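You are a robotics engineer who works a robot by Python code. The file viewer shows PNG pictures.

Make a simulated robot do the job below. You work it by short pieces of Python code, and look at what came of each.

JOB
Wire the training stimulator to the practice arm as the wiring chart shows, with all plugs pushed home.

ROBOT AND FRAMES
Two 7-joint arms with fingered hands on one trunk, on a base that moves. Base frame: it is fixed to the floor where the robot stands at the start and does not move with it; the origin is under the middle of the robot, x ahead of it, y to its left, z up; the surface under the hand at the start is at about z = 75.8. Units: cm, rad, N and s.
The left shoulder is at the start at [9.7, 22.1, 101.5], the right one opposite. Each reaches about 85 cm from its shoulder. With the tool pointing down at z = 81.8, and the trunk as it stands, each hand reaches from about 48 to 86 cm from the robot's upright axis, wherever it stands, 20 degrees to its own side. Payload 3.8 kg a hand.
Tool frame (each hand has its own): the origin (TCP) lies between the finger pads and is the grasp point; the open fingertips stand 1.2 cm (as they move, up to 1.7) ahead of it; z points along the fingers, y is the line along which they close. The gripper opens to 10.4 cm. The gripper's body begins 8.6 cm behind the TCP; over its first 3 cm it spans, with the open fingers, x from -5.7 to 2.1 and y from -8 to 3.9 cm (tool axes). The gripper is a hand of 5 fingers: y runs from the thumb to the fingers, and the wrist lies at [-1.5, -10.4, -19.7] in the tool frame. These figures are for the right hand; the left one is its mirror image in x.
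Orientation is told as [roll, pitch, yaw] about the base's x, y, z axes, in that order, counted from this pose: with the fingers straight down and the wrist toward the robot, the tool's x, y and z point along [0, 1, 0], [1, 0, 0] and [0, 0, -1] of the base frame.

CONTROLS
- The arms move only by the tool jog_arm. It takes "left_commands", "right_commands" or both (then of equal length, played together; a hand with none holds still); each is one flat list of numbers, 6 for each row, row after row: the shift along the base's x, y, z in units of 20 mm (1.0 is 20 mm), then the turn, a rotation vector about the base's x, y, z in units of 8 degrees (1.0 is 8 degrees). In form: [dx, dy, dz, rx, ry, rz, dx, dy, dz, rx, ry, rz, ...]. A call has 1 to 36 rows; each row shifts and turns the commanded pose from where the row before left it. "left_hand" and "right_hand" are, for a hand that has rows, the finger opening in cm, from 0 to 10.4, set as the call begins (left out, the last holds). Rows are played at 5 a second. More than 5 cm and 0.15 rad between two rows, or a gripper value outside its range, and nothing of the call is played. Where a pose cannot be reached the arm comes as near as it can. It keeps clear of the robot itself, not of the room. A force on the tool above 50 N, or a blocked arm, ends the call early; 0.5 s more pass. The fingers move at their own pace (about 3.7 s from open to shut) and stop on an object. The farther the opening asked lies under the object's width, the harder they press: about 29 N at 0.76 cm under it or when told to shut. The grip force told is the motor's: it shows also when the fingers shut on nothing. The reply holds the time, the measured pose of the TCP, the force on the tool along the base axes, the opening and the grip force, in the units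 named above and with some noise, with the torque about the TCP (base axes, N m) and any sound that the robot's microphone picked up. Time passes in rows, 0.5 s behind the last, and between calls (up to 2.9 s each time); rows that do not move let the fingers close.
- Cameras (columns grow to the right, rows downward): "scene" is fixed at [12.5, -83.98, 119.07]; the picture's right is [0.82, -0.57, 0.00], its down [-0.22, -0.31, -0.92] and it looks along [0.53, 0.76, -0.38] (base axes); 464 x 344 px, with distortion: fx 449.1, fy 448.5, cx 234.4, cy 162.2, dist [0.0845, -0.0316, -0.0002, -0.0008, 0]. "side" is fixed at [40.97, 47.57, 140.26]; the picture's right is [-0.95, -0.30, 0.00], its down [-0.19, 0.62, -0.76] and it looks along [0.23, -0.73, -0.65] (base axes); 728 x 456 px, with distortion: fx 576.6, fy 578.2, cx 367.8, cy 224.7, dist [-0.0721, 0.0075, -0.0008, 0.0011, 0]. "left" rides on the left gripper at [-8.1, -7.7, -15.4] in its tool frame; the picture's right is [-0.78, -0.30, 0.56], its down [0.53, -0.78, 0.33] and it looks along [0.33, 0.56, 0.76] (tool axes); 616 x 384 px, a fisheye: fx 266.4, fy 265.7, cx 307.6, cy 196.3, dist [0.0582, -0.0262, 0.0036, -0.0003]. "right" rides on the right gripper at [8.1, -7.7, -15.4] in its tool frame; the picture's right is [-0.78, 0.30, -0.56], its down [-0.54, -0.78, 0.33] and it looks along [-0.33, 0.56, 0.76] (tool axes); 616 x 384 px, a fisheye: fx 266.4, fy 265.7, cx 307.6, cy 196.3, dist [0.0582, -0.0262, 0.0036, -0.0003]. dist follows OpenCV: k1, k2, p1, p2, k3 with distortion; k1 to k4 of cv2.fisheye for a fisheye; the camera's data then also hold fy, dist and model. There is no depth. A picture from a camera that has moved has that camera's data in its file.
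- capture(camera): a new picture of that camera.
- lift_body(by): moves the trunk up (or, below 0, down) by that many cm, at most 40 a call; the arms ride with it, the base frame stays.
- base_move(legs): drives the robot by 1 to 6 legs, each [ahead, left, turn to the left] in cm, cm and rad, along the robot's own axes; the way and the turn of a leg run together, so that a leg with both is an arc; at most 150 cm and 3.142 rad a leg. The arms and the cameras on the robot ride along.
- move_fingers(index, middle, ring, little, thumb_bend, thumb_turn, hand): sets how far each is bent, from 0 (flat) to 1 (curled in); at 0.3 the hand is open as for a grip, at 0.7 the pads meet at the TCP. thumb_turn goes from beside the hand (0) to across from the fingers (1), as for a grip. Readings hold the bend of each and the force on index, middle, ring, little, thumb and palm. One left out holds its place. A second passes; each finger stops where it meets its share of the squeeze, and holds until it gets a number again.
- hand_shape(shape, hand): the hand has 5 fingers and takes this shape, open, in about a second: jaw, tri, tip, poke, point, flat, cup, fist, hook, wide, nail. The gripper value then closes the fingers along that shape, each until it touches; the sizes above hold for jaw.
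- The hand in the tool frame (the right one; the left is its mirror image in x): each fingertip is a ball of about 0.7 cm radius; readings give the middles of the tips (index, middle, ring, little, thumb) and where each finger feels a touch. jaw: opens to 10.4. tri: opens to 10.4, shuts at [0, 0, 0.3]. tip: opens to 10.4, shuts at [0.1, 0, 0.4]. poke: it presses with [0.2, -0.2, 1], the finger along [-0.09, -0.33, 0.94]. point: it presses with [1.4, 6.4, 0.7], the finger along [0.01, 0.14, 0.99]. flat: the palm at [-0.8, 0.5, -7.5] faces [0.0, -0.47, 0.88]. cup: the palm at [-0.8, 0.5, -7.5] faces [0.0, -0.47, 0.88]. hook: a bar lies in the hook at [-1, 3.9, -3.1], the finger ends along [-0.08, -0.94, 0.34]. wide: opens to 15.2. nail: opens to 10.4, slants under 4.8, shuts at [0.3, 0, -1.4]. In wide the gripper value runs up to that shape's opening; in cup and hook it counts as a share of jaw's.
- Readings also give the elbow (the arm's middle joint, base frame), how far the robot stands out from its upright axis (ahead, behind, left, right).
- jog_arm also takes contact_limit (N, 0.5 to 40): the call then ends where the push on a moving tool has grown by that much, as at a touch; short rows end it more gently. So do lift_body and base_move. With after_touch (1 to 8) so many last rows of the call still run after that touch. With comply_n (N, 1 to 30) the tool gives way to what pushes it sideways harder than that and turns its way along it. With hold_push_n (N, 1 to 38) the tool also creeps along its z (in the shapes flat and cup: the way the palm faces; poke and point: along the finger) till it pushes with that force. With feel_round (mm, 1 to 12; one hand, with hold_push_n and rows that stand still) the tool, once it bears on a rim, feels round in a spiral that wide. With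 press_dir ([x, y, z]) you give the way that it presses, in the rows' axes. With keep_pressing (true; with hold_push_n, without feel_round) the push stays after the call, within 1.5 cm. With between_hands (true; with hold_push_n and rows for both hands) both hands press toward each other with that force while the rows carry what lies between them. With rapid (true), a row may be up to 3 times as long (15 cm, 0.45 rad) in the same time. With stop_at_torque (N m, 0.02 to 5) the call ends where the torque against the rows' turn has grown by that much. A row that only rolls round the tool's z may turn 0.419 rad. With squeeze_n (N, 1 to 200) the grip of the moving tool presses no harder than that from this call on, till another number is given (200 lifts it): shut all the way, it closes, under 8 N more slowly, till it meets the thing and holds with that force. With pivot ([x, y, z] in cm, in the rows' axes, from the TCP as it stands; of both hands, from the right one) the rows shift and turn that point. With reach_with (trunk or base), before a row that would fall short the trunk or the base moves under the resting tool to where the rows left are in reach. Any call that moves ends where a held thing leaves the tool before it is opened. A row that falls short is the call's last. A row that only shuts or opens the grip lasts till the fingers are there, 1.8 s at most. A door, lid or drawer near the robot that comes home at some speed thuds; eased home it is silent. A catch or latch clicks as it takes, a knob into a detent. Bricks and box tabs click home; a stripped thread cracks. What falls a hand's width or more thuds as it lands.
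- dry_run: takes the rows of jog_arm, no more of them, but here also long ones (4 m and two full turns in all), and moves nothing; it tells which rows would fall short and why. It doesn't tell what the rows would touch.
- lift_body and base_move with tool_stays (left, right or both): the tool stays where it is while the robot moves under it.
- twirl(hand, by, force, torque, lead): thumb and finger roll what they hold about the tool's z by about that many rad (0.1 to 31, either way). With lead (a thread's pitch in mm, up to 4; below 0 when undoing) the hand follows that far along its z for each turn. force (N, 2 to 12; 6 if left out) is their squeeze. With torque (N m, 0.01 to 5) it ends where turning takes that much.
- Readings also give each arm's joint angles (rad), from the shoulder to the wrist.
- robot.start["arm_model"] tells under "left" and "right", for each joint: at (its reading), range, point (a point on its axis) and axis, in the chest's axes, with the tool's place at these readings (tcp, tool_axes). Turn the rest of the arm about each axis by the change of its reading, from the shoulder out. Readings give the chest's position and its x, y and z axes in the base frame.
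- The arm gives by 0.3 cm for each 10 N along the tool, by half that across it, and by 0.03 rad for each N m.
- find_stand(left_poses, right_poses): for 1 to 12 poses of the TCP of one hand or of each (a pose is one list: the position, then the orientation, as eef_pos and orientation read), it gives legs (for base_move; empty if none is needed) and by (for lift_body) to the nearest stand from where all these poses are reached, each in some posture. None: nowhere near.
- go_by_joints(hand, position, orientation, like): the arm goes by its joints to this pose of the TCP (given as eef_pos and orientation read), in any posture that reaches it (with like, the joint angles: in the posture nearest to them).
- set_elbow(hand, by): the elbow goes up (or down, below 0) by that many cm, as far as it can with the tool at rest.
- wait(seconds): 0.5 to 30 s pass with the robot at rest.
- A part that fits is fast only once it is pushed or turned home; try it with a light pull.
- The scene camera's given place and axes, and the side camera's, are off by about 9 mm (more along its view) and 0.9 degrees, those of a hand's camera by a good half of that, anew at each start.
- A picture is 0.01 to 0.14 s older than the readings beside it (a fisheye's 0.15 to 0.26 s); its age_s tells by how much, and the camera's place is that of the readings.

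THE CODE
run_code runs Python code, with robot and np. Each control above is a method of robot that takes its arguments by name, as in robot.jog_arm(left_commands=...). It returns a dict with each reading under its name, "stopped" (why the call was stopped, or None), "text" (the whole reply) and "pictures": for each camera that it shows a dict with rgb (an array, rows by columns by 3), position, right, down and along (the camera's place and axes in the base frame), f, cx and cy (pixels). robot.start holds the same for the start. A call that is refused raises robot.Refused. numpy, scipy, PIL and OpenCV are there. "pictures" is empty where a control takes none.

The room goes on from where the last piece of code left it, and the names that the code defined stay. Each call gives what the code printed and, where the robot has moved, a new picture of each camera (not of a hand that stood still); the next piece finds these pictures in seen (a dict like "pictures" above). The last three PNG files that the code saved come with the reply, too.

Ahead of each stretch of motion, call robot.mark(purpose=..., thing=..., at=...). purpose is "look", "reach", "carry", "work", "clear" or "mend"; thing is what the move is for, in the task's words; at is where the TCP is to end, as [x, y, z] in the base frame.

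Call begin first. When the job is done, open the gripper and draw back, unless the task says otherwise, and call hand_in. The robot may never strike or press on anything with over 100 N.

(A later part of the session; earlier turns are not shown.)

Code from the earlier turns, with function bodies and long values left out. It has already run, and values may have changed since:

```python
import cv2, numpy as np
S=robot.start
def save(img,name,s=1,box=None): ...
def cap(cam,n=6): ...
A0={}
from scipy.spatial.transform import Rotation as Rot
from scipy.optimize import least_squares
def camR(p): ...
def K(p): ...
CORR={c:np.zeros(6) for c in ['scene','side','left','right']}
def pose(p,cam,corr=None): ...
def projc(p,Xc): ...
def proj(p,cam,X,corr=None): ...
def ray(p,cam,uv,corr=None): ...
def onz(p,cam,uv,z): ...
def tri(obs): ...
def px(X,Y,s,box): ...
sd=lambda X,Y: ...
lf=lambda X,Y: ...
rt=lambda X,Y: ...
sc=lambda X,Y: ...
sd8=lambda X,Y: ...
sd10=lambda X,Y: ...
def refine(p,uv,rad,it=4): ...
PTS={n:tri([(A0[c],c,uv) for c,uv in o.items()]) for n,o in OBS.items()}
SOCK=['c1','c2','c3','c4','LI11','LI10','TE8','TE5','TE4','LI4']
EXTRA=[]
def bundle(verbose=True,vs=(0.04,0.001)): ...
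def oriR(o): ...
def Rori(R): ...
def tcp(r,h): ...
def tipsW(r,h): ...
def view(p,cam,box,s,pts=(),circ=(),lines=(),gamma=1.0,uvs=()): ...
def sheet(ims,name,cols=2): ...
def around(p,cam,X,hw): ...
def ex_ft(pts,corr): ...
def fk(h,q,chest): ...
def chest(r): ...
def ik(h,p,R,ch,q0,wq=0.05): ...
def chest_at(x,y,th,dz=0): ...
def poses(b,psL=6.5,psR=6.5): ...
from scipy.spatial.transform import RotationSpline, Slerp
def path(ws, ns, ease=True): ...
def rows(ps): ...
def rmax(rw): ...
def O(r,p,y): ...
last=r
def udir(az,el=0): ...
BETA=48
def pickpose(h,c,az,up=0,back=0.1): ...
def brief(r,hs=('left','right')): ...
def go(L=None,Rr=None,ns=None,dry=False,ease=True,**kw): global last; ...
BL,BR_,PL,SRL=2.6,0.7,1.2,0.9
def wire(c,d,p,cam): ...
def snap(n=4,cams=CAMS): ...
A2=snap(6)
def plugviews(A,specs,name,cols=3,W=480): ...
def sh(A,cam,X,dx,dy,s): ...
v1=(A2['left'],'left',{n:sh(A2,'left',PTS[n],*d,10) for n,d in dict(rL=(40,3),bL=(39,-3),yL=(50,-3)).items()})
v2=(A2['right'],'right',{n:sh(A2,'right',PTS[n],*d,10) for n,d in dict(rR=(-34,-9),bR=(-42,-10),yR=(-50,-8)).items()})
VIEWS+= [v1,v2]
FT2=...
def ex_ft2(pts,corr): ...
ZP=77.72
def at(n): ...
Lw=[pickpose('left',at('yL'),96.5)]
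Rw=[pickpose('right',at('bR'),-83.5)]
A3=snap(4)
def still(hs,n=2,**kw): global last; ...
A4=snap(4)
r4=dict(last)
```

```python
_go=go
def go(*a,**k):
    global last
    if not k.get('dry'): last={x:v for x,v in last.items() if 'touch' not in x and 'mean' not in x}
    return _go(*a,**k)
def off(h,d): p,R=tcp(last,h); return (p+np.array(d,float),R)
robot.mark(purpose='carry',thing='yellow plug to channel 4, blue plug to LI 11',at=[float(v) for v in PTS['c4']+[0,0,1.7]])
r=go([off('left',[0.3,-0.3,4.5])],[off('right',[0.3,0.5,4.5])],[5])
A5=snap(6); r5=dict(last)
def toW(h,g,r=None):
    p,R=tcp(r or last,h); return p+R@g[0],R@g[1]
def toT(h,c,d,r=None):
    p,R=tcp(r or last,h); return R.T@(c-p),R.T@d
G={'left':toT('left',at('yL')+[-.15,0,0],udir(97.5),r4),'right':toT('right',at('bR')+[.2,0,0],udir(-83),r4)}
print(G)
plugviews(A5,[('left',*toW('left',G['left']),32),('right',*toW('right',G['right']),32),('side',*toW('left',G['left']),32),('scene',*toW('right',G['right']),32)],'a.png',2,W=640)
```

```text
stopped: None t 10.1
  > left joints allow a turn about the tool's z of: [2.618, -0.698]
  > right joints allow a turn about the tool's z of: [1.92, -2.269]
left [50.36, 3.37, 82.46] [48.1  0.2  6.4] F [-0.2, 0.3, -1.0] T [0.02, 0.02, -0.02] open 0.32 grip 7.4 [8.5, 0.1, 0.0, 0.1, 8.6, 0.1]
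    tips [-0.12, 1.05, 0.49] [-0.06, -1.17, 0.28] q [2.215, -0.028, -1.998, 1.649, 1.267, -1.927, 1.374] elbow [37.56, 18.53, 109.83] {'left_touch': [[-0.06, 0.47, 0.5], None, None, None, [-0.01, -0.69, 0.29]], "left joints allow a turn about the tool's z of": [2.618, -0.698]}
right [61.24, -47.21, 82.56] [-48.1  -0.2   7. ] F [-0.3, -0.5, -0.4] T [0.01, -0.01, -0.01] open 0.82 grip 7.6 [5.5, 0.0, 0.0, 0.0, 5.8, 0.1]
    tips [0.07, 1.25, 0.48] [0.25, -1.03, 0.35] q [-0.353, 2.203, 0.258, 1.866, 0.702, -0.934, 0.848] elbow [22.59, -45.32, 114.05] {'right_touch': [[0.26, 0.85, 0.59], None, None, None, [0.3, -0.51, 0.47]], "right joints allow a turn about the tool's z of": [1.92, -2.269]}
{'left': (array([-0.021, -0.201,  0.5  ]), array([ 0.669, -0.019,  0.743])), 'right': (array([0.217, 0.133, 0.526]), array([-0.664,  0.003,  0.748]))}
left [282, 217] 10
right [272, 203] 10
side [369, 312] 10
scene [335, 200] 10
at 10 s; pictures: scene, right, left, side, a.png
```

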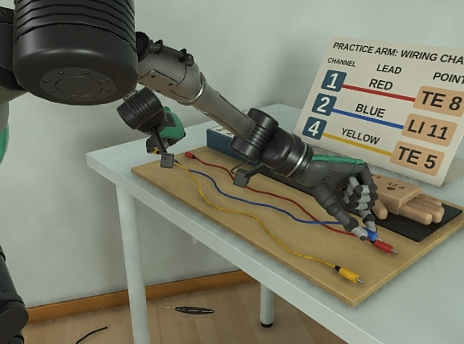

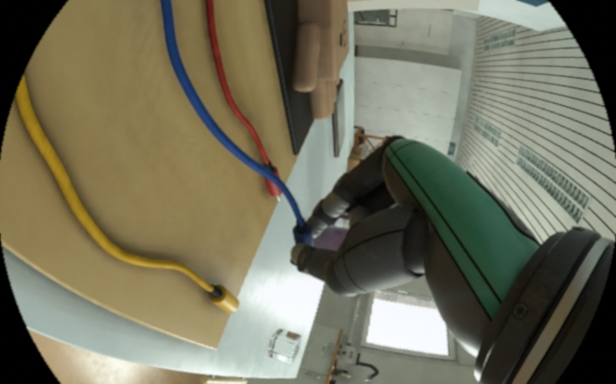

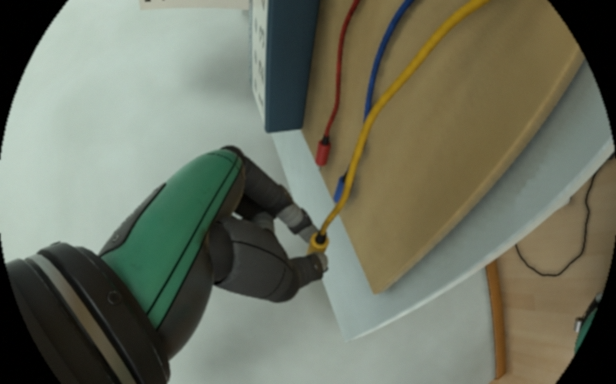

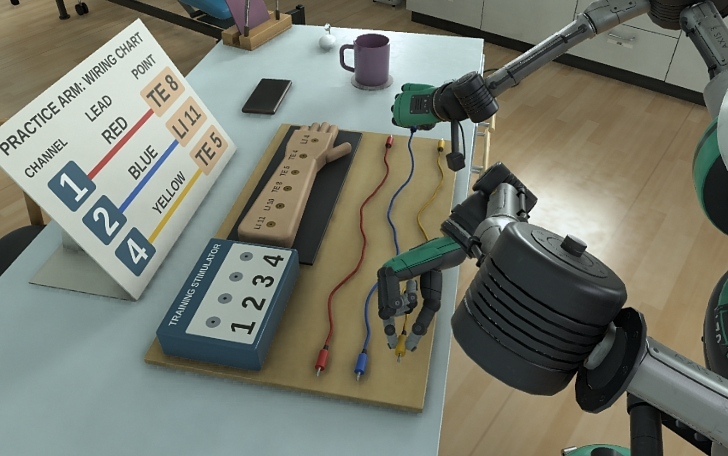

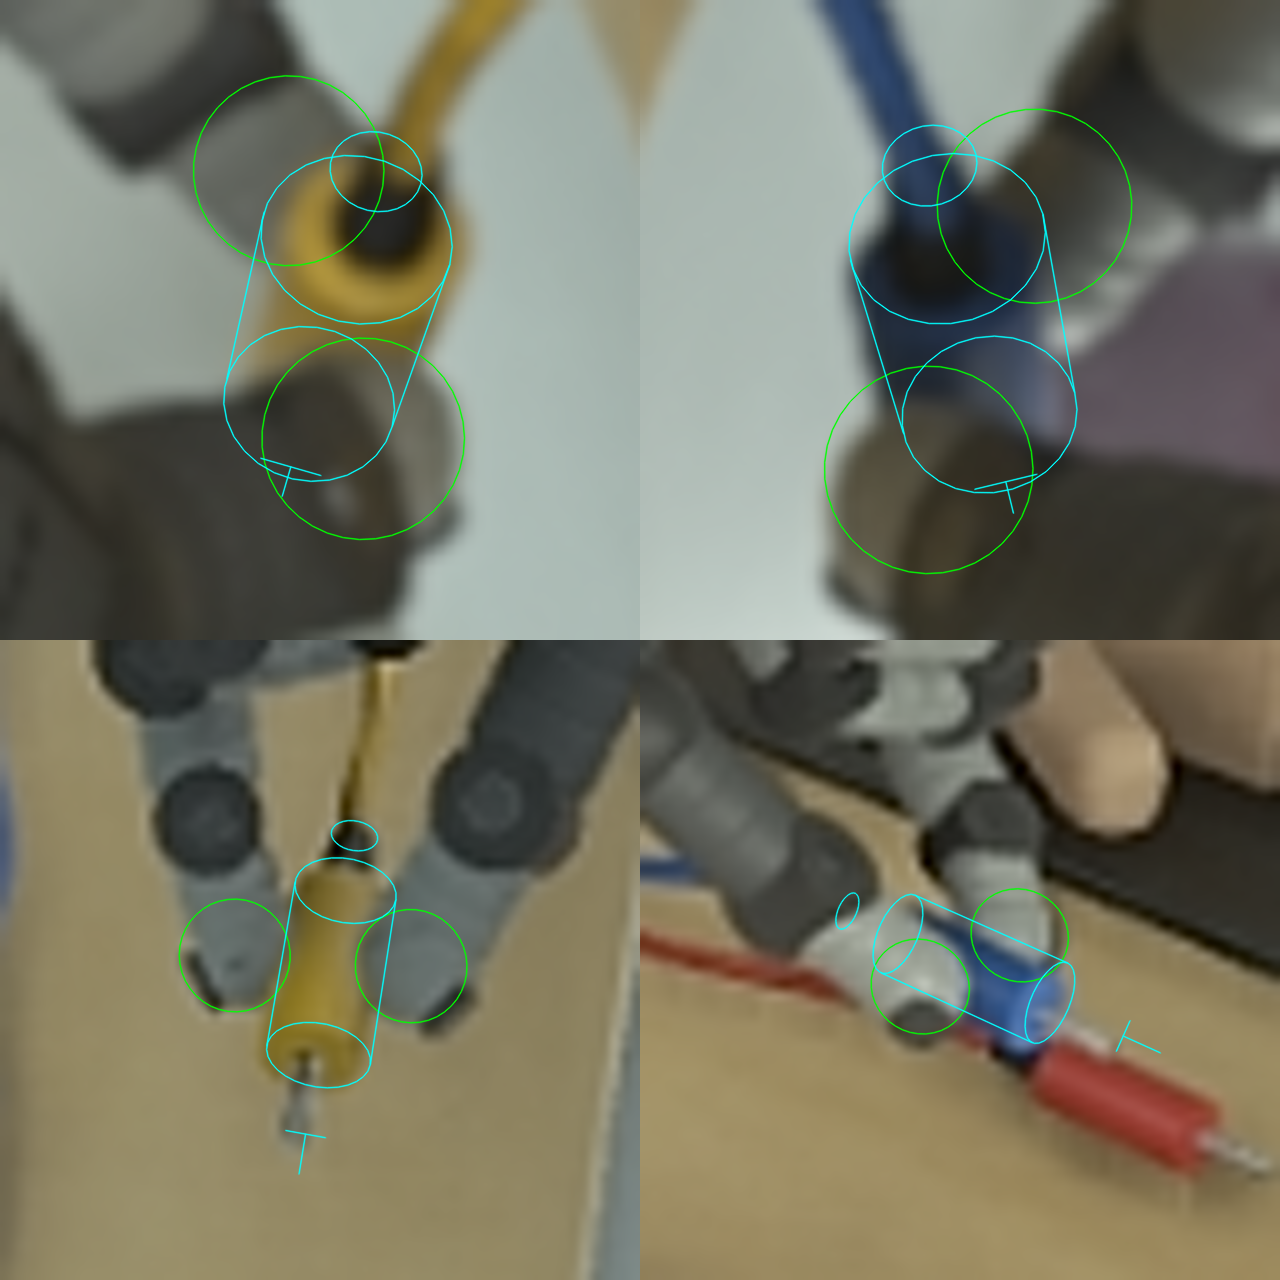

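```python
BR_=0.6
def alignR(R,dT):
    d=R@dT; ax=np.cross(d,[0,0,-1]); s=np.linalg.norm(ax)
    return Rot.from_rotvec(ax/max(s,1e-9)*np.arctan2(s,-d[2])).as_matrix()@R
def inspose(h,sock,up,psi,R=None):
    c,d=G[h]
    if R is None: R=alignR(O((BETA-90)*(1 if h=='left' else -1),0,psi),d)
    s=PTS[sock] if isinstance(sock,str) else sock
    return s+[0,0,up]-R@(c+d*(BL/2+PL)),R
def mid(a,b,f,z,fr=None):
    p=a[0]+(b[0]-a[0])*f; p[2]=z
    return p,Slerp([0,1],Rot.from_matrix([a[1],b[1]]))(f if fr is None else fr).as_matrix()
G={'left':(np.array([-.08,-.12,.55]),np.array([.669,.02,.743])),'right':(np.array([.3,.03,.5]),np.array([-.664,0,.748]))}
Le=inspose('left','c4',1.5,10); Re=inspose('right','LI11',1.5,-8)
Lw=[mid(tcp(last,'left'),Le,.55,88.5),Le]; Rw=[mid(tcp(last,'right'),Re,.55,88.0),Re]
if go(Lw,Rw,[10,9],dry=True):
    r=go(Lw,Rw,[10,9]); print(Le[0],np.degrees(Rori(Le[1])),Re[0],np.degrees(Rori(Re[1])))
    A6=snap(6); r6=dict(last)
    plugviews(A6,[(c,*toW(h,G[h]),40 if c in('left','right') else 30) for h in('left','right') for c in('left','right','side')]+[('scene',*toW(h,G[h]),30) for h in('left','right')],'a.png',3,W=480)
```

```text
{'left_commands': (19, np.float64(1.88), np.float64(0.11)), 'right_commands': (19, np.float64(2.46), np.float64(0.11))}
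every row is in reach
left fingertips at the last pose, as now bent (base frame): [[77.3, -4.8, 86.2], [75.3, -0.1, 90.2], [74.7, 1.5, 89.6], [74.5, 2.7, 89.2], [75.1, -4.9, 86.2]]
right fingertips at the last pose, as now bent (base frame): [[77.3, -14.1, 84.9], [75.2, -18.7, 89.1], [74.8, -20.3, 88.4], [74.6, -21.5, 88.0], [75.1, -13.8, 85.0]]
stopped: None t 15.1
  > left joints allow a turn about the tool's z of: [0.349, -0.873]
  > right joints allow a turn about the tool's z of: [0.524, -0.175]
left [76.24, -4.6, 86.52] [-41.8   1.2  10.1] F [0.1, -0.1, -1.1] T [-0.01, -0.01, -0.03] open 0.33 grip 7.4 [7.8, 0.0, 0.0, 0.0, 7.6, 0.1]
    tips [-0.18, 0.97, 0.47] [-0.11, -1.16, 0.32] q [1.845, 0.325, -1.546, 1.103, 1.255, -0.681, 1.349] elbow [38.21, 28.71, 100.58] {'left_touch': [[-0.09, 0.67, 0.46], None, None, None, [-0.09, -0.55, 0.42]], "left joints allow a turn about the tool's z of": [0.349, -0.873]}
right [76.05, -14.27, 85.11] [41.3  0.5 -7.8] F [0.1, 0.2, 0.4] T [0.0, 0.01, -0.02] open 0.79 grip 7.2 [5.9, 0.0, 0.0, 0.1, 5.7, 0.1]
    tips [0.07, 1.25, 0.48] [0.03, -1.04, 0.32] q [-1.025, 2.468, 1.087, 1.206, 2.131, -0.428, 0.656] elbow [33.66, -38.38, 106.01] {'right_touch': [[0.19, 0.72, 0.53], None, None, None, [0.17, -0.45, 0.46]], "right joints allow a turn about the tool's z of": [0.524, -0.175]}
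[76.129 -4.502 86.354] [-42.      1.146  10.   ] [ 76.09  -14.19   85.205] [41.595  0.    -8.   ]
left [277, 209] 6
right [147, 178] 6
side [211, 204] 8
left [375, 207] 6
right [262, 199] 6
side [238, 174] 8
scene [238, 90] 8
scene [262, 105] 8
at 17 s; pictures: scene, right, left, side, a.png
```

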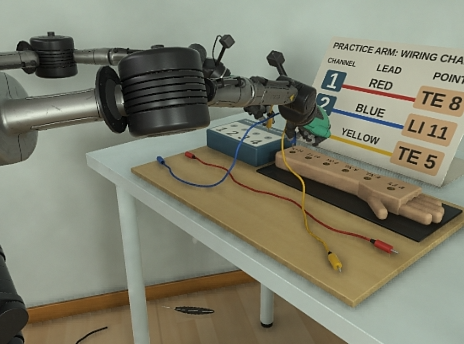

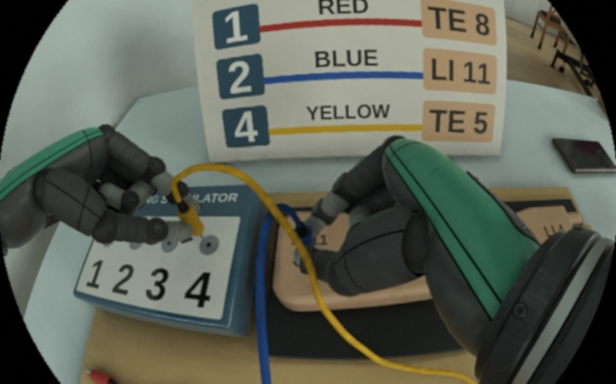

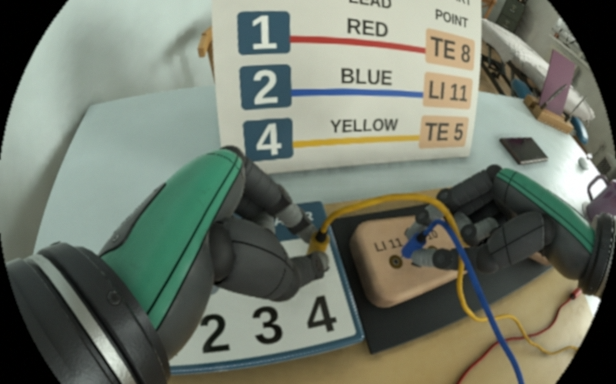

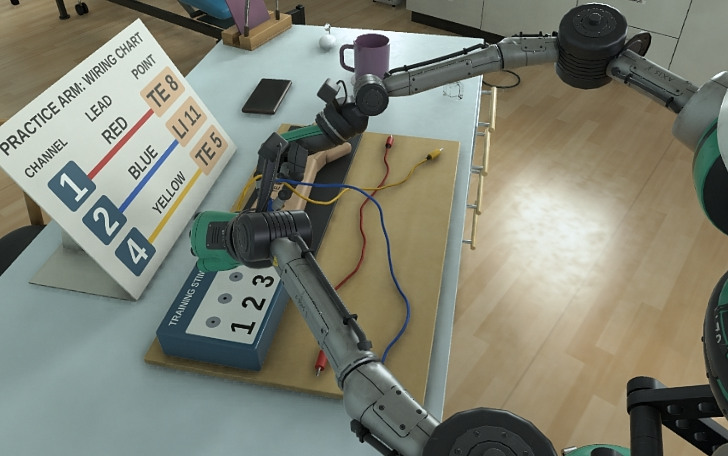

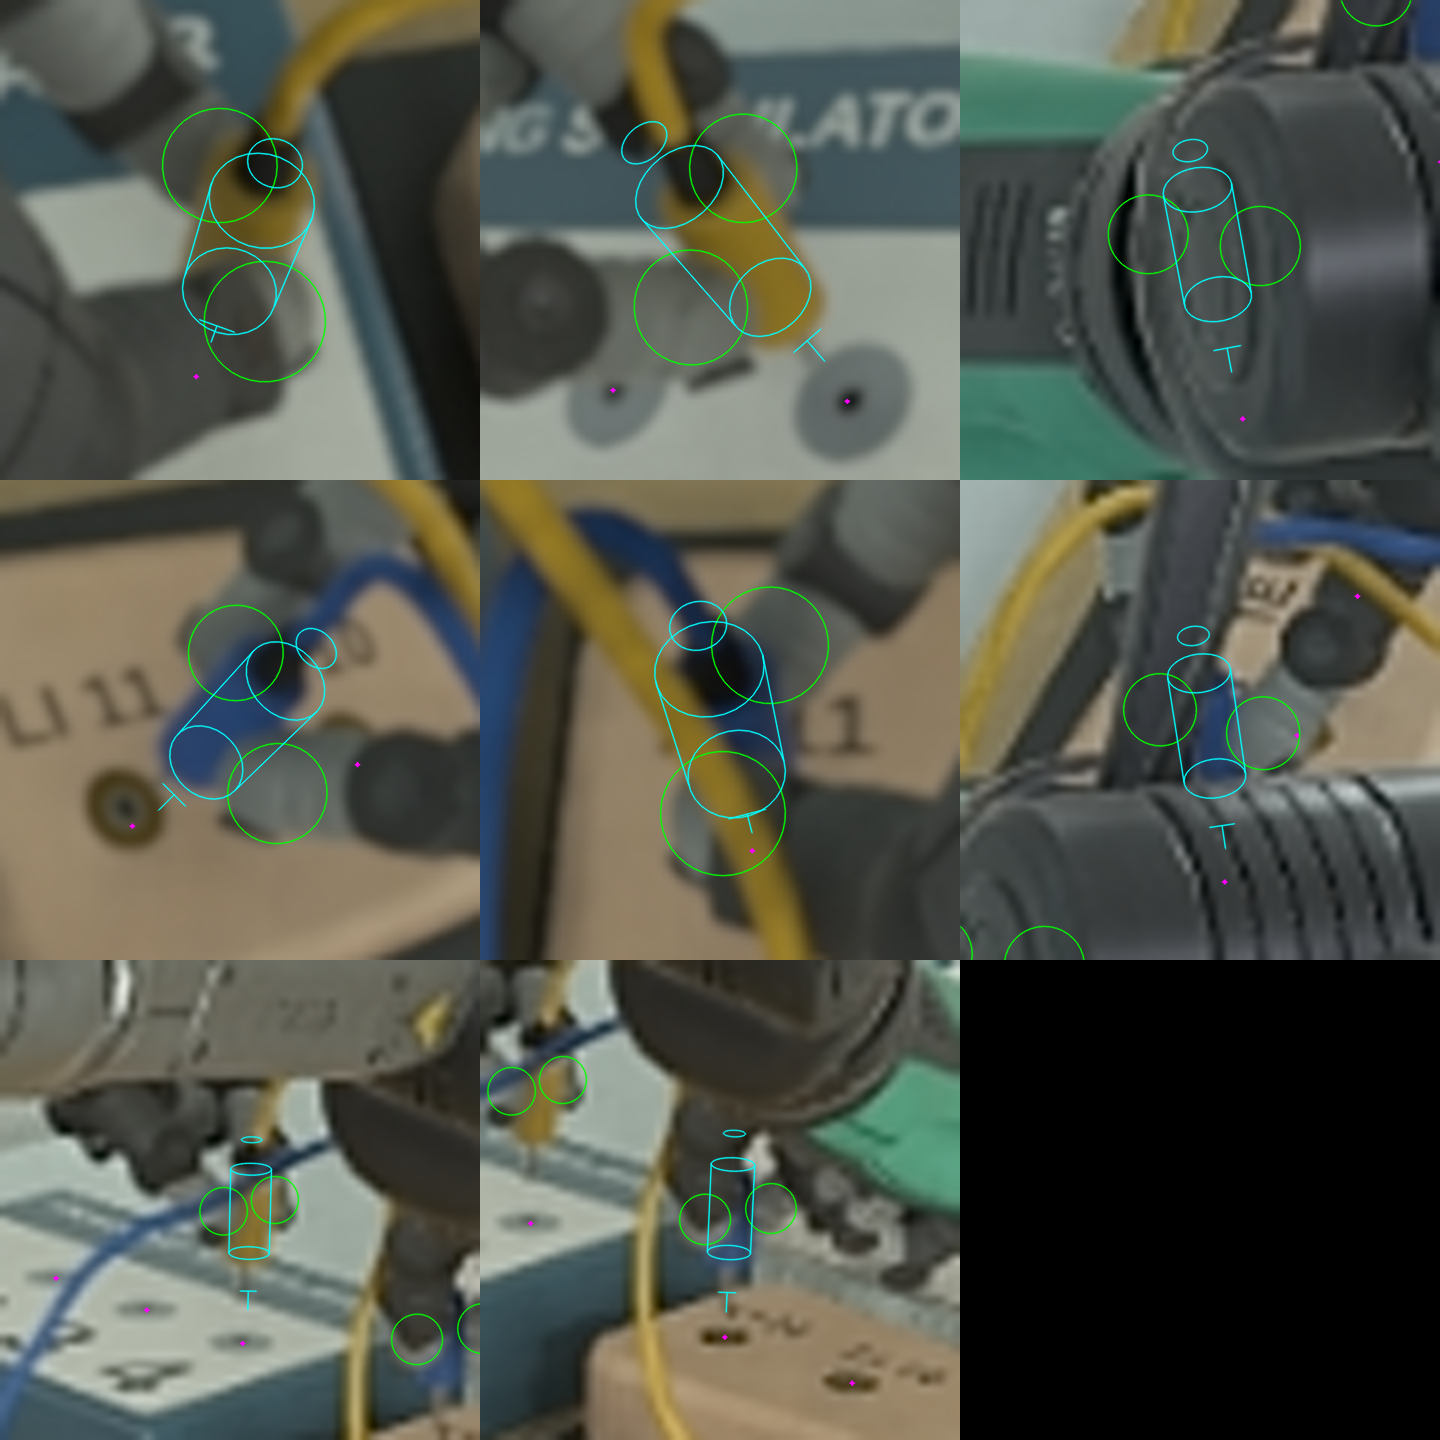

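```python
def crops(A,specs,name,cols=2,gamma=.7,grid=False):
    ims=[];out=[]
    for cam,X,hw,s in specs:
        b=around(A[cam],cam,X,hw); print(cam,b[:2],s); out.append((cam,b,s))
        ims.append(view(A[cam],cam,b,s,gamma=gamma))
    sheet(ims,name,cols); return out
cL,dL=toW('left',G['left']); cR,dR=toW('right',G['right'])
crops(A6,[('left',cL,25,14),('right',cL+dL,32,11),('scene',cL+dL*1.5,17,20)],'a.png')
crops(A6,[('right',cR,25,14),('left',cR+dR,32,11),('scene',cR+dR*1.5,17,20),('side',cR,17,20)],'b.png')
```

```text
left [292, 224] 14
right [161, 193] 11
scene [251, 109] 20
right [277, 214] 14
left [378, 220] 11
scene [275, 124] 20
side [251, 187] 20
at 17 s; pictures: a.png, b.png
```

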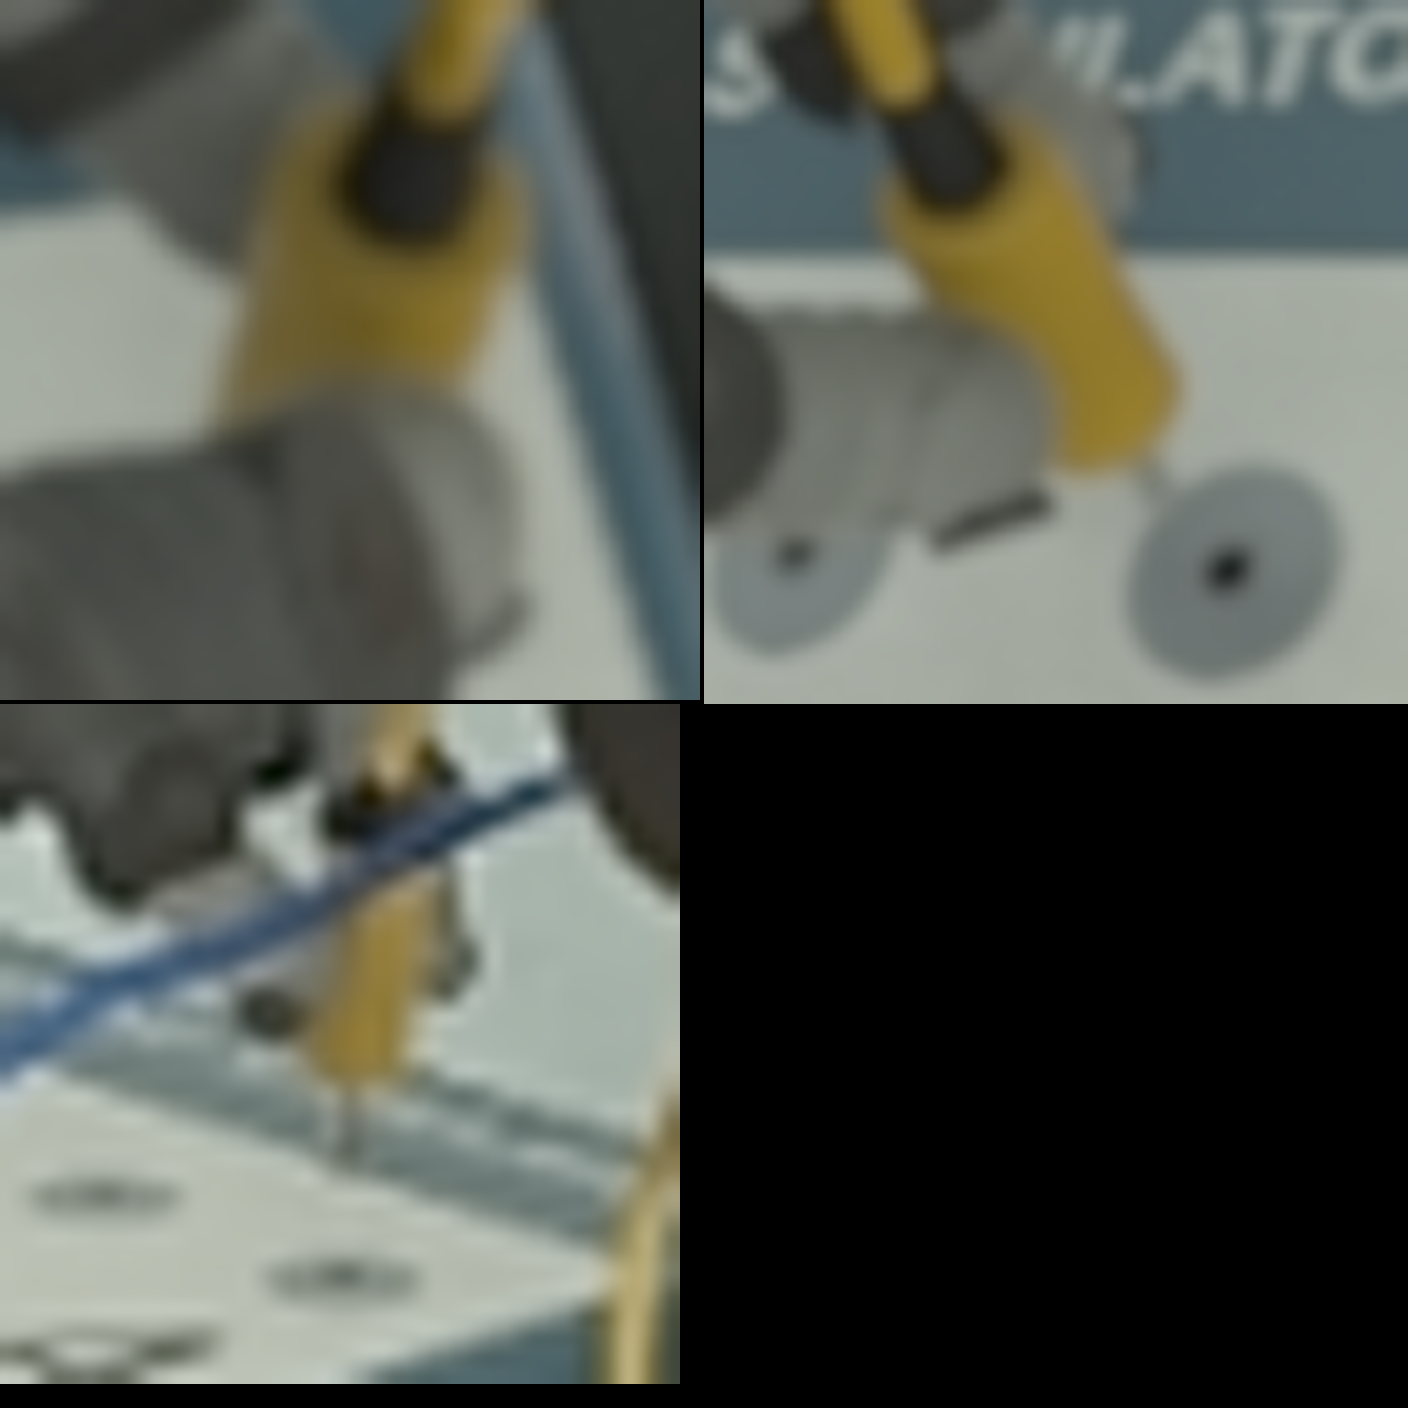

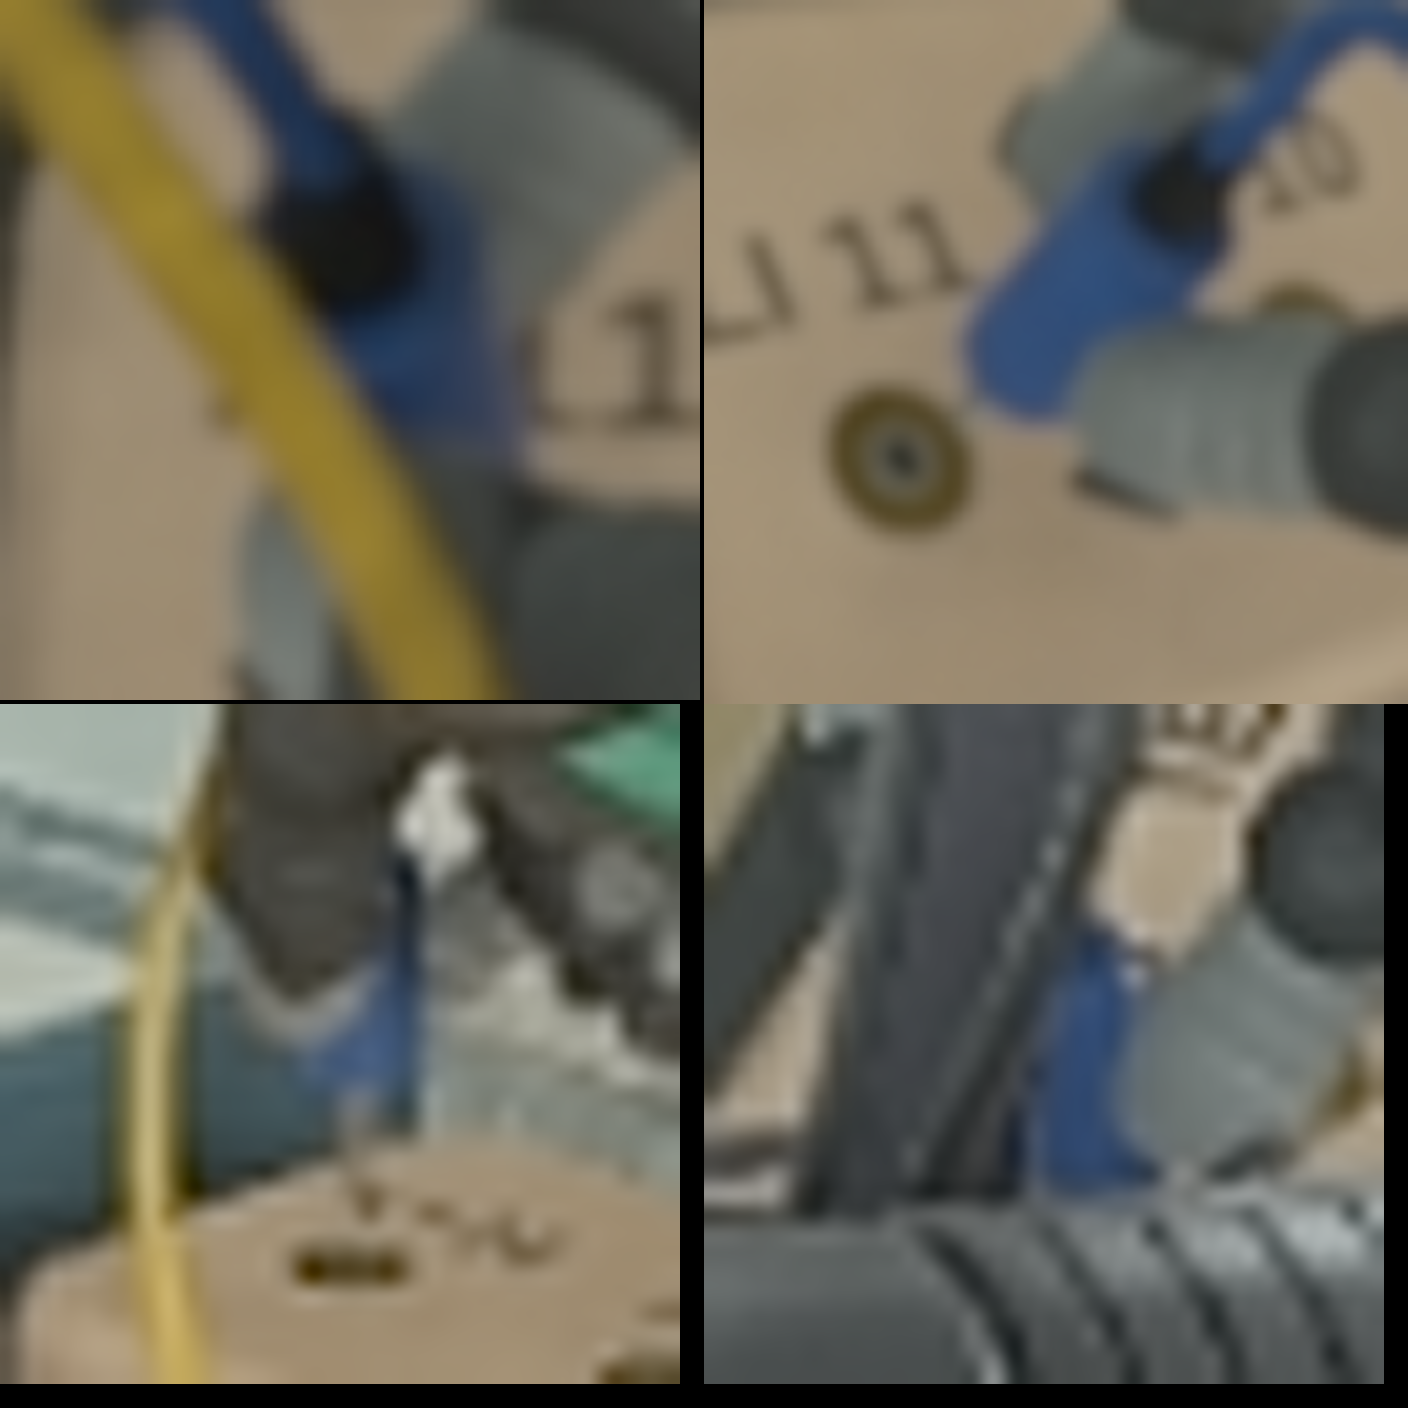

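```python
def gray(p): return np.asarray(p.get('rgbf',p['rgb']),np.float32).mean(2)
def ortho(p,cam,X,half,res=0.04,corr=None):
    n=int(round(half/res)); g=np.arange(-n,n+1)*res; gx,gy=np.meshgrid(g,g)
    W=np.c_[X[0]+gx.ravel(),X[1]+gy.ravel(),np.full(gx.size,X[2])]
    uv=proj(p,cam,W,corr).astype(np.float32).reshape(len(g),len(g),2)
    return cv2.remap(gray(p),uv[...,0],uv[...,1],cv2.INTER_CUBIC)
ex=udir(6.2)
LM={n:(PTS[n].copy(),1.3 if n[0]=='c' else 1.0) for n in SOCK}
for n in SOCK[:4]: LM['d'+n]=(PTS[n]-3.9*ex,1.9)
for n in SOCK[4:]: LM['t'+n]=(PTS[n]+1.7*ex,1.4)
for n in SOCK[1:4]: LM['t'+n]=(PTS[n]+4.2*ex,1.3)
REF=A2['side']
def match(p,cam,n,corr=None,srch=0.6):
    X,hf=LM[n]; t=cv2.GaussianBlur(ortho(REF,'side',X,hf),(0,0),1.5); im=cv2.GaussianBlur(ortho(p,cam,X,hf+srch,corr=corr),(0,0),2)
    m=cv2.matchTemplate(im,t,cv2.TM_CCOEFF_NORMED); j,i=np.unravel_index(m.argmax(),m.shape)
    if not(0<i<m.shape[1]-1 and 0<j<m.shape[0]-1): return None,0
    sub=lambda a,b,c:(a-c)/(2*(a-2*b+c))
    d=np.array([i+sub(*m[j,i-1:i+2])-(m.shape[1]-1)/2,j+sub(*m[j-1:j+2,i])-(m.shape[0]-1)/2,0])*0.04
    return proj(p,cam,X+d,corr)[0],m.max()
def register(p,cam,verbose=True,thr=0.85):
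    if 'raw' in p: p=p['raw']
    ms={}
    for n in LM:
        u=proj(p,cam,LM[n][0])[0]
        if not(10<u[0]<p['rgb'].shape[1]-10 and 10<u[1]<p['rgb'].shape[0]-10): continue
        uv,q=match(p,cam,n)
        if q>thr: ms[n]=(uv,q)
    if not ms: print(cam,'no landmarks'); return p
    X=np.array([LM[n][0] for n in ms]);U=np.array([ms[n][0] for n in ms]); sg=np.array([.3 if n in SOCK else .6 for n in ms])[:,None]
    f=lambda v:np.r_[((proj(p,cam,X,CORR[cam]+v)-U)/sg).ravel(),v[:3]/0.12,v[3:]/0.004]
    v=least_squares(f,np.zeros(6),loss='soft_l1',x_scale=[.1]*3+[.004]*3).x
    if verbose: print(cam,v[:3],np.degrees(v[3:]),{n:np.round(e,1).tolist() for n,e in zip(ms,proj(p,cam,X,CORR[cam]+v)-U)})
    o,R=pose(p,cam,CORR[cam]+v); Rn=R@Rot.from_rotvec(CORR[cam][3:]).as_matrix().T
    q=dict(p); q.update(position=o-Rn@CORR[cam][:3],right=Rn[:,0],down=Rn[:,1],along=Rn[:,2],raw=p); return q
for h in('left','right'): A6[h]=register(A6[h],h)
def hull(p,cam,c,d,r,L):
    a=np.cross(d,[1,.3,.1]);a/=np.linalg.norm(a);b=np.cross(d,a);t=np.linspace(0,2*np.pi,72,endpoint=False)
    rg=r*(np.outer(np.cos(t),a)+np.outer(np.sin(t),b)); return proj(p,cam,np.r_[c+d*L/2+rg,c-d*L/2+rg])
TH=np.linspace(0,2*np.pi,720,endpoint=False); NN=np.c_[np.cos(TH),np.sin(TH)]
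def sdist(H,U): return (U@NN.T-(H@NN.T).max(0)).max(1)
def fitplug(A,c0,d0,sil={},ptsobs=(),lineobs=(),pri=(0.3,0.2),verbose=True):
    a=np.cross(d0,[1,.3,.1]);a/=np.linalg.norm(a);b=np.cross(d0,a); cams=list(sil)
    def un(x): d=d0+x[3]*a+x[4]*b; return c0+x[:3],d/np.linalg.norm(d)
    def f(x,rep=False):
        c,d=un(x); res=[x[:3]/pri[0],x[3:5]/pri[1]]
        for i,cam in enumerate(cams):
            U=np.array(sil[cam]); e=sdist(hull(A[cam],cam,c,d,BR_,BL),U)-x[5+i]; res+=[e/0.4*min(1,np.sqrt(12/len(U))),[x[5+i]/0.3]]
            if rep: print(cam,len(U),'rms %.2f'%np.sqrt((e**2).mean()),'bias %.2f'%x[5+i])
        for cam,s,uv,sg in ptsobs:
            e=proj(A[cam],cam,c+s*d)[0]-uv; res.append(e/sg)
            if rep: print(cam,'pt',s,e)
        for cam,uv,sg in lineobs:
            u=proj(A[cam],cam,[c-2*d,c+2*d]); t=u[1]-u[0];t/=np.linalg.norm(t); e=(uv-u[0])@[-t[1],t[0]]; res.append([e/sg])
            if rep: print(cam,'line %.2f'%e)
        return np.concatenate(res)
    s=least_squares(f,np.zeros(5+len(cams)),loss='soft_l1',diff_step=None,jac='3-point',x_scale=[.1]*3+[.05]*2+[.3]*len(cams))
    if verbose: f(s.x,True); print('sd',np.sqrt(np.diag(np.linalg.inv(s.jac.T@s.jac)))[:5])
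    return un(s.x)
def PX(s,box,ox=0,oy=0): return lambda *q:[px(X-ox,Y-oy,s,box) for X,Y in q]
l_=PX(14,(292,224)); r_=PX(11,(161,193),704); s_=PX(20,(251,109),0,704)
cL,dL=fitplug(A6,*toW('left',G['left']),sil={'left':l_((216,400),(240,290),(268,180),(310,112),(520,180),(529,235),(500,305),(470,375)),
 'right':r_((880,205),(895,250),(925,300),(1030,120),(1075,170),(1125,275),(1165,345),(1181,395),(1160,440),(1120,468),(1080,473))},
 ptsobs=[('scene',BL/2+PL,s_((347,1168))[0],np.array([.15,.5])),('scene',BL/2,s_((356,1074))[0],np.array([.2,.4])),('right',BL/2+PL,r_((1165,497))[0],1.0),('left',-BL/2,l_((403,185))[0],1.0)],
 lineobs=[('scene',s_((395,770))[0],.4),('right',r_((1154,482))[0],.4),('right',r_((912,100))[0],.5),('left',l_((440,110))[0],.5)])
print('L',cL,dL,'tip-socket',cL+dL*(BL/2+PL)-PTS['c4'],toT('left',cL,dL))
r_=PX(14,(277,214)); l_=PX(11,(378,220),704); s_=PX(20,(275,124),0,704)
cR,dR=fitplug(A6,*toW('right',G['right']),sil={'right':r_((420,160),(470,205),(492,280),(510,360),(526,440),(255,215)),
 'left':l_((1140,147),(1095,170),(1040,238),(985,300),(965,350),(985,398),(1030,420),(1200,290),(1228,240))},
 ptsobs=[('left',-BL/2,l_((1172,205))[0],1.0),('right',-BL/2,r_((355,252))[0],1.0)],
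 lineobs=[('scene',s_((355,1130))[0],.25),('scene',s_((364,1060))[0],.4),('left',l_((1218,158))[0],.5),('right',r_((318,170))[0],.5)])
print('R',cR,dR,'tip-socket',cR+dR*(BL/2+PL)-PTS['LI11'],toT('right',cR,dR))
plugviews(A6,[('left',cL,dL,30),('right',cL,dL,40),('scene',cL,dL,20),('right',cR,dR,30),('left',cR,dR,40),('scene',cR,dR,20),('side',cR,dR,20)],'a.png',3)
```

```text
left [0.076 0.179 0.003] [-0.208  0.081  0.016] {'LI11': [-0.0, 0.1], 'dc3': [0.2, -0.0], 'dc4': [0.1, 0.0]}
right [-0.101  0.015  0.047] [ 0.002 -0.02   0.043] {'c4': [-0.0, 0.0], 'dc1': [0.3, -0.2], 'dc2': [0.1, -0.1], 'dc3': [0.0, -0.0], 'dc4': [-0.1, 0.0], 'tc4': [-0.3, 0.2]}
left 8 rms 0.24 bias 0.41
right 11 rms 0.33 bias 0.16
scene pt 2.5 [-0.001 -0.057]
scene pt 1.3 [ 0.091 -0.144]
right pt 2.5 [-0.297 -0.231]
left pt -1.3 [-0.111  1.056]
scene line -0.15
right line -0.08
right line 0.13
left line -0.60
sd [0.013 0.012 0.032 0.009 0.012]
L [76.184 -5.147 86.011] [-0.087  0.034 -0.996] tip-socket [-0.112 -0.116  1.521] (array([-0.053, -0.14 ,  0.734]), array([ 0.701, -0.059,  0.71 ]))
right 6 rms 0.22 bias 0.02
left 9 rms 0.25 bias -0.23
left pt -1.3 [-0.539  0.538]
right pt -1.3 [0.065 0.731]
scene line 0.31
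scene line -0.02
left line -0.22
right line 0.80
sd [0.019 0.017 0.043 0.01  0.012]
R [ 76.134 -13.754  84.638] [-0.006 -0.021 -1.   ] tip-socket [-0.079 -0.163  1.109] (array([0.081, 0.017, 0.699]), array([-0.676,  0.005,  0.737]))
left [287, 217] 8
right [150, 179] 6
scene [249, 101] 12
right [274, 211] 8
left [373, 205] 6
scene [272, 116] 12
side [248, 185] 12
at 17 s; pictures: a.png
```

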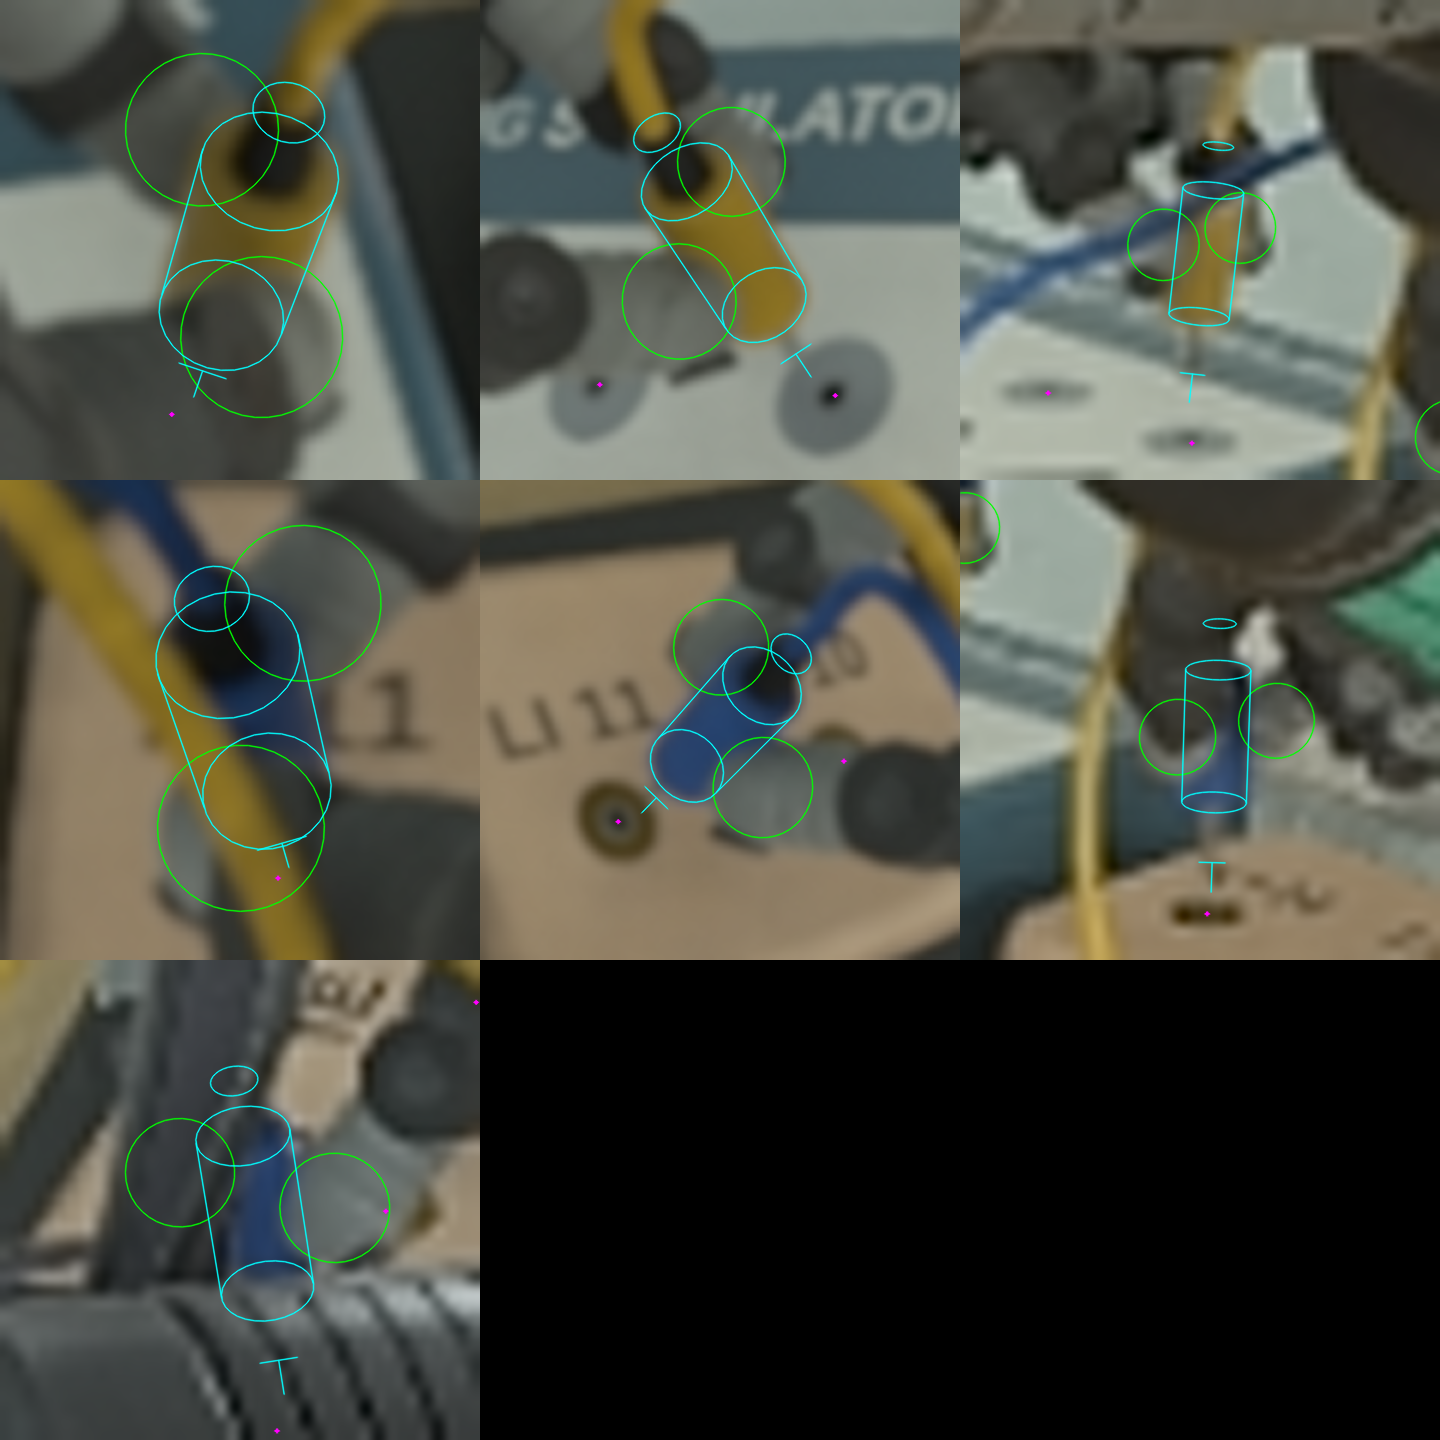

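```python
G={'left':toT('left',cL,dL),'right':toT('right',cR,dR)}
def corrpose(h,sock,up):
    return inspose(h,sock,up,0,alignR(tcp(last,h)[1],G[h][1]))
okk=go([corrpose('left','c4',.3),corrpose('left','c4',-2)],[corrpose('right','LI11',.3),corrpose('right','LI11',-2)],[3,3],dry=True)
if okk:
    r=go([corrpose('left','c4',.3)],[corrpose('right','LI11',.3)],[4])
    A7=snap(6); r7=dict(last)
    for h in('left','right'): A7[h]=register(A7[h],h)
    dn=np.array([0,0,-1.]); cL=PTS['c4']+[0,0,2.8]; cR=PTS['LI11']+[0,0,2.8]
    plugviews(A7,[('left',cL,dn,30),('right',cL,dn,40),('scene',cL,dn,20),('right',cR,dn,30),('left',cR,dn,40),('scene',cR,dn,20)],'c.png',3)
    crops(A7,[('left',cL,25,14),('right',cL+dn,32,11),('scene',cL+dn*1.5,17,20)],'a.png')
    crops(A7,[('right',cR,25,14),('left',cR+dn,32,11),('scene',cR+dn*1.5,17,20),('side',cR,17,20)],'b.png')
```

```text
{'left_commands': (6, np.float64(0.86), np.float64(0.039)), 'right_commands': (6, np.float64(0.9), np.float64(0.009))}
every row is in reach
left fingertips at the last pose, as now bent (base frame): [[77.1, -4.5, 82.7], [74.8, 0.3, 86.5], [74.3, 1.8, 85.7], [74.1, 3.0, 85.2], [74.9, -4.7, 82.6]]
right fingertips at the last pose, as now bent (base frame): [[77.4, -14.0, 81.8], [75.2, -18.7, 85.9], [74.9, -20.3, 85.1], [74.6, -21.5, 84.7], [75.2, -13.8, 81.8]]
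stopped: None t 21.0
  > left joints allow a turn about the tool's z of: [0.349, -1.047]
  > right joints allow a turn about the tool's z of: [0.524, -0.175]
left [76.16, -4.16, 85.16] [-44.9  -3.1  10.1] F [-0.3, 0.0, -0.2] T [0.03, -0.01, -0.04] open 0.33 grip 7.2 [7.9, 0.1, 0.0, 0.1, 7.9, 0.0]
    tips [-0.18, 0.97, 0.47] [-0.01, -1.12, 0.32] q [1.801, 0.382, -1.56, 1.196, 1.091, -0.572, 1.485] elbow [38.02, 30.4, 99.31] {'left_touch': [[-0.09, 0.61, 0.48], None, None, None, [0.06, -0.6, 0.34]], "left joints allow a turn about the tool's z of": [0.349, -1.047]}
right [76.17, -14.09, 84.33] [42.6 -0.1 -7.8] F [0.3, 0.7, -0.4] T [0.01, 0.0, 0.03] open 0.79 grip 7.1 [5.9, 0.0, 0.1, 0.0, 5.6, 0.0]
    tips [0.07, 1.25, 0.48] [0.03, -1.04, 0.32] q [-1.058, 2.461, 1.107, 1.204, 2.143, -0.398, 0.63] elbow [33.68, -38.43, 105.13] {'right_touch': [[0.26, 0.65, 0.51], None, None, None, [0.21, -0.54, 0.5]], "right joints allow a turn about the tool's z of": [0.524, -0.175]}
left [ 0.036  0.048 -0.023] [-0.069  0.044 -0.015] {'dc4': [0.1, 0.1]}
right [-0.029 -0.015  0.056] [0.048 0.058 0.126] {'dc1': [0.3, -0.6], 'dc2': [-0.1, -0.0], 'dc3': [0.0, 0.1], 'dc4': [0.0, 0.1], 'tc4': [-0.2, 0.2]}
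left [286, 216] 8
right [152, 185] 6
scene [248, 106] 12
right [275, 211] 8
left [372, 204] 6
scene [272, 120] 12
left [291, 221] 14
right [166, 200] 11
scene [250, 115] 20
right [280, 216] 14
left [375, 217] 11
scene [275, 129] 20
side [251, 193] 20
at 23 s; pictures: scene, right, left, side, c.png, a.png, b.png
```

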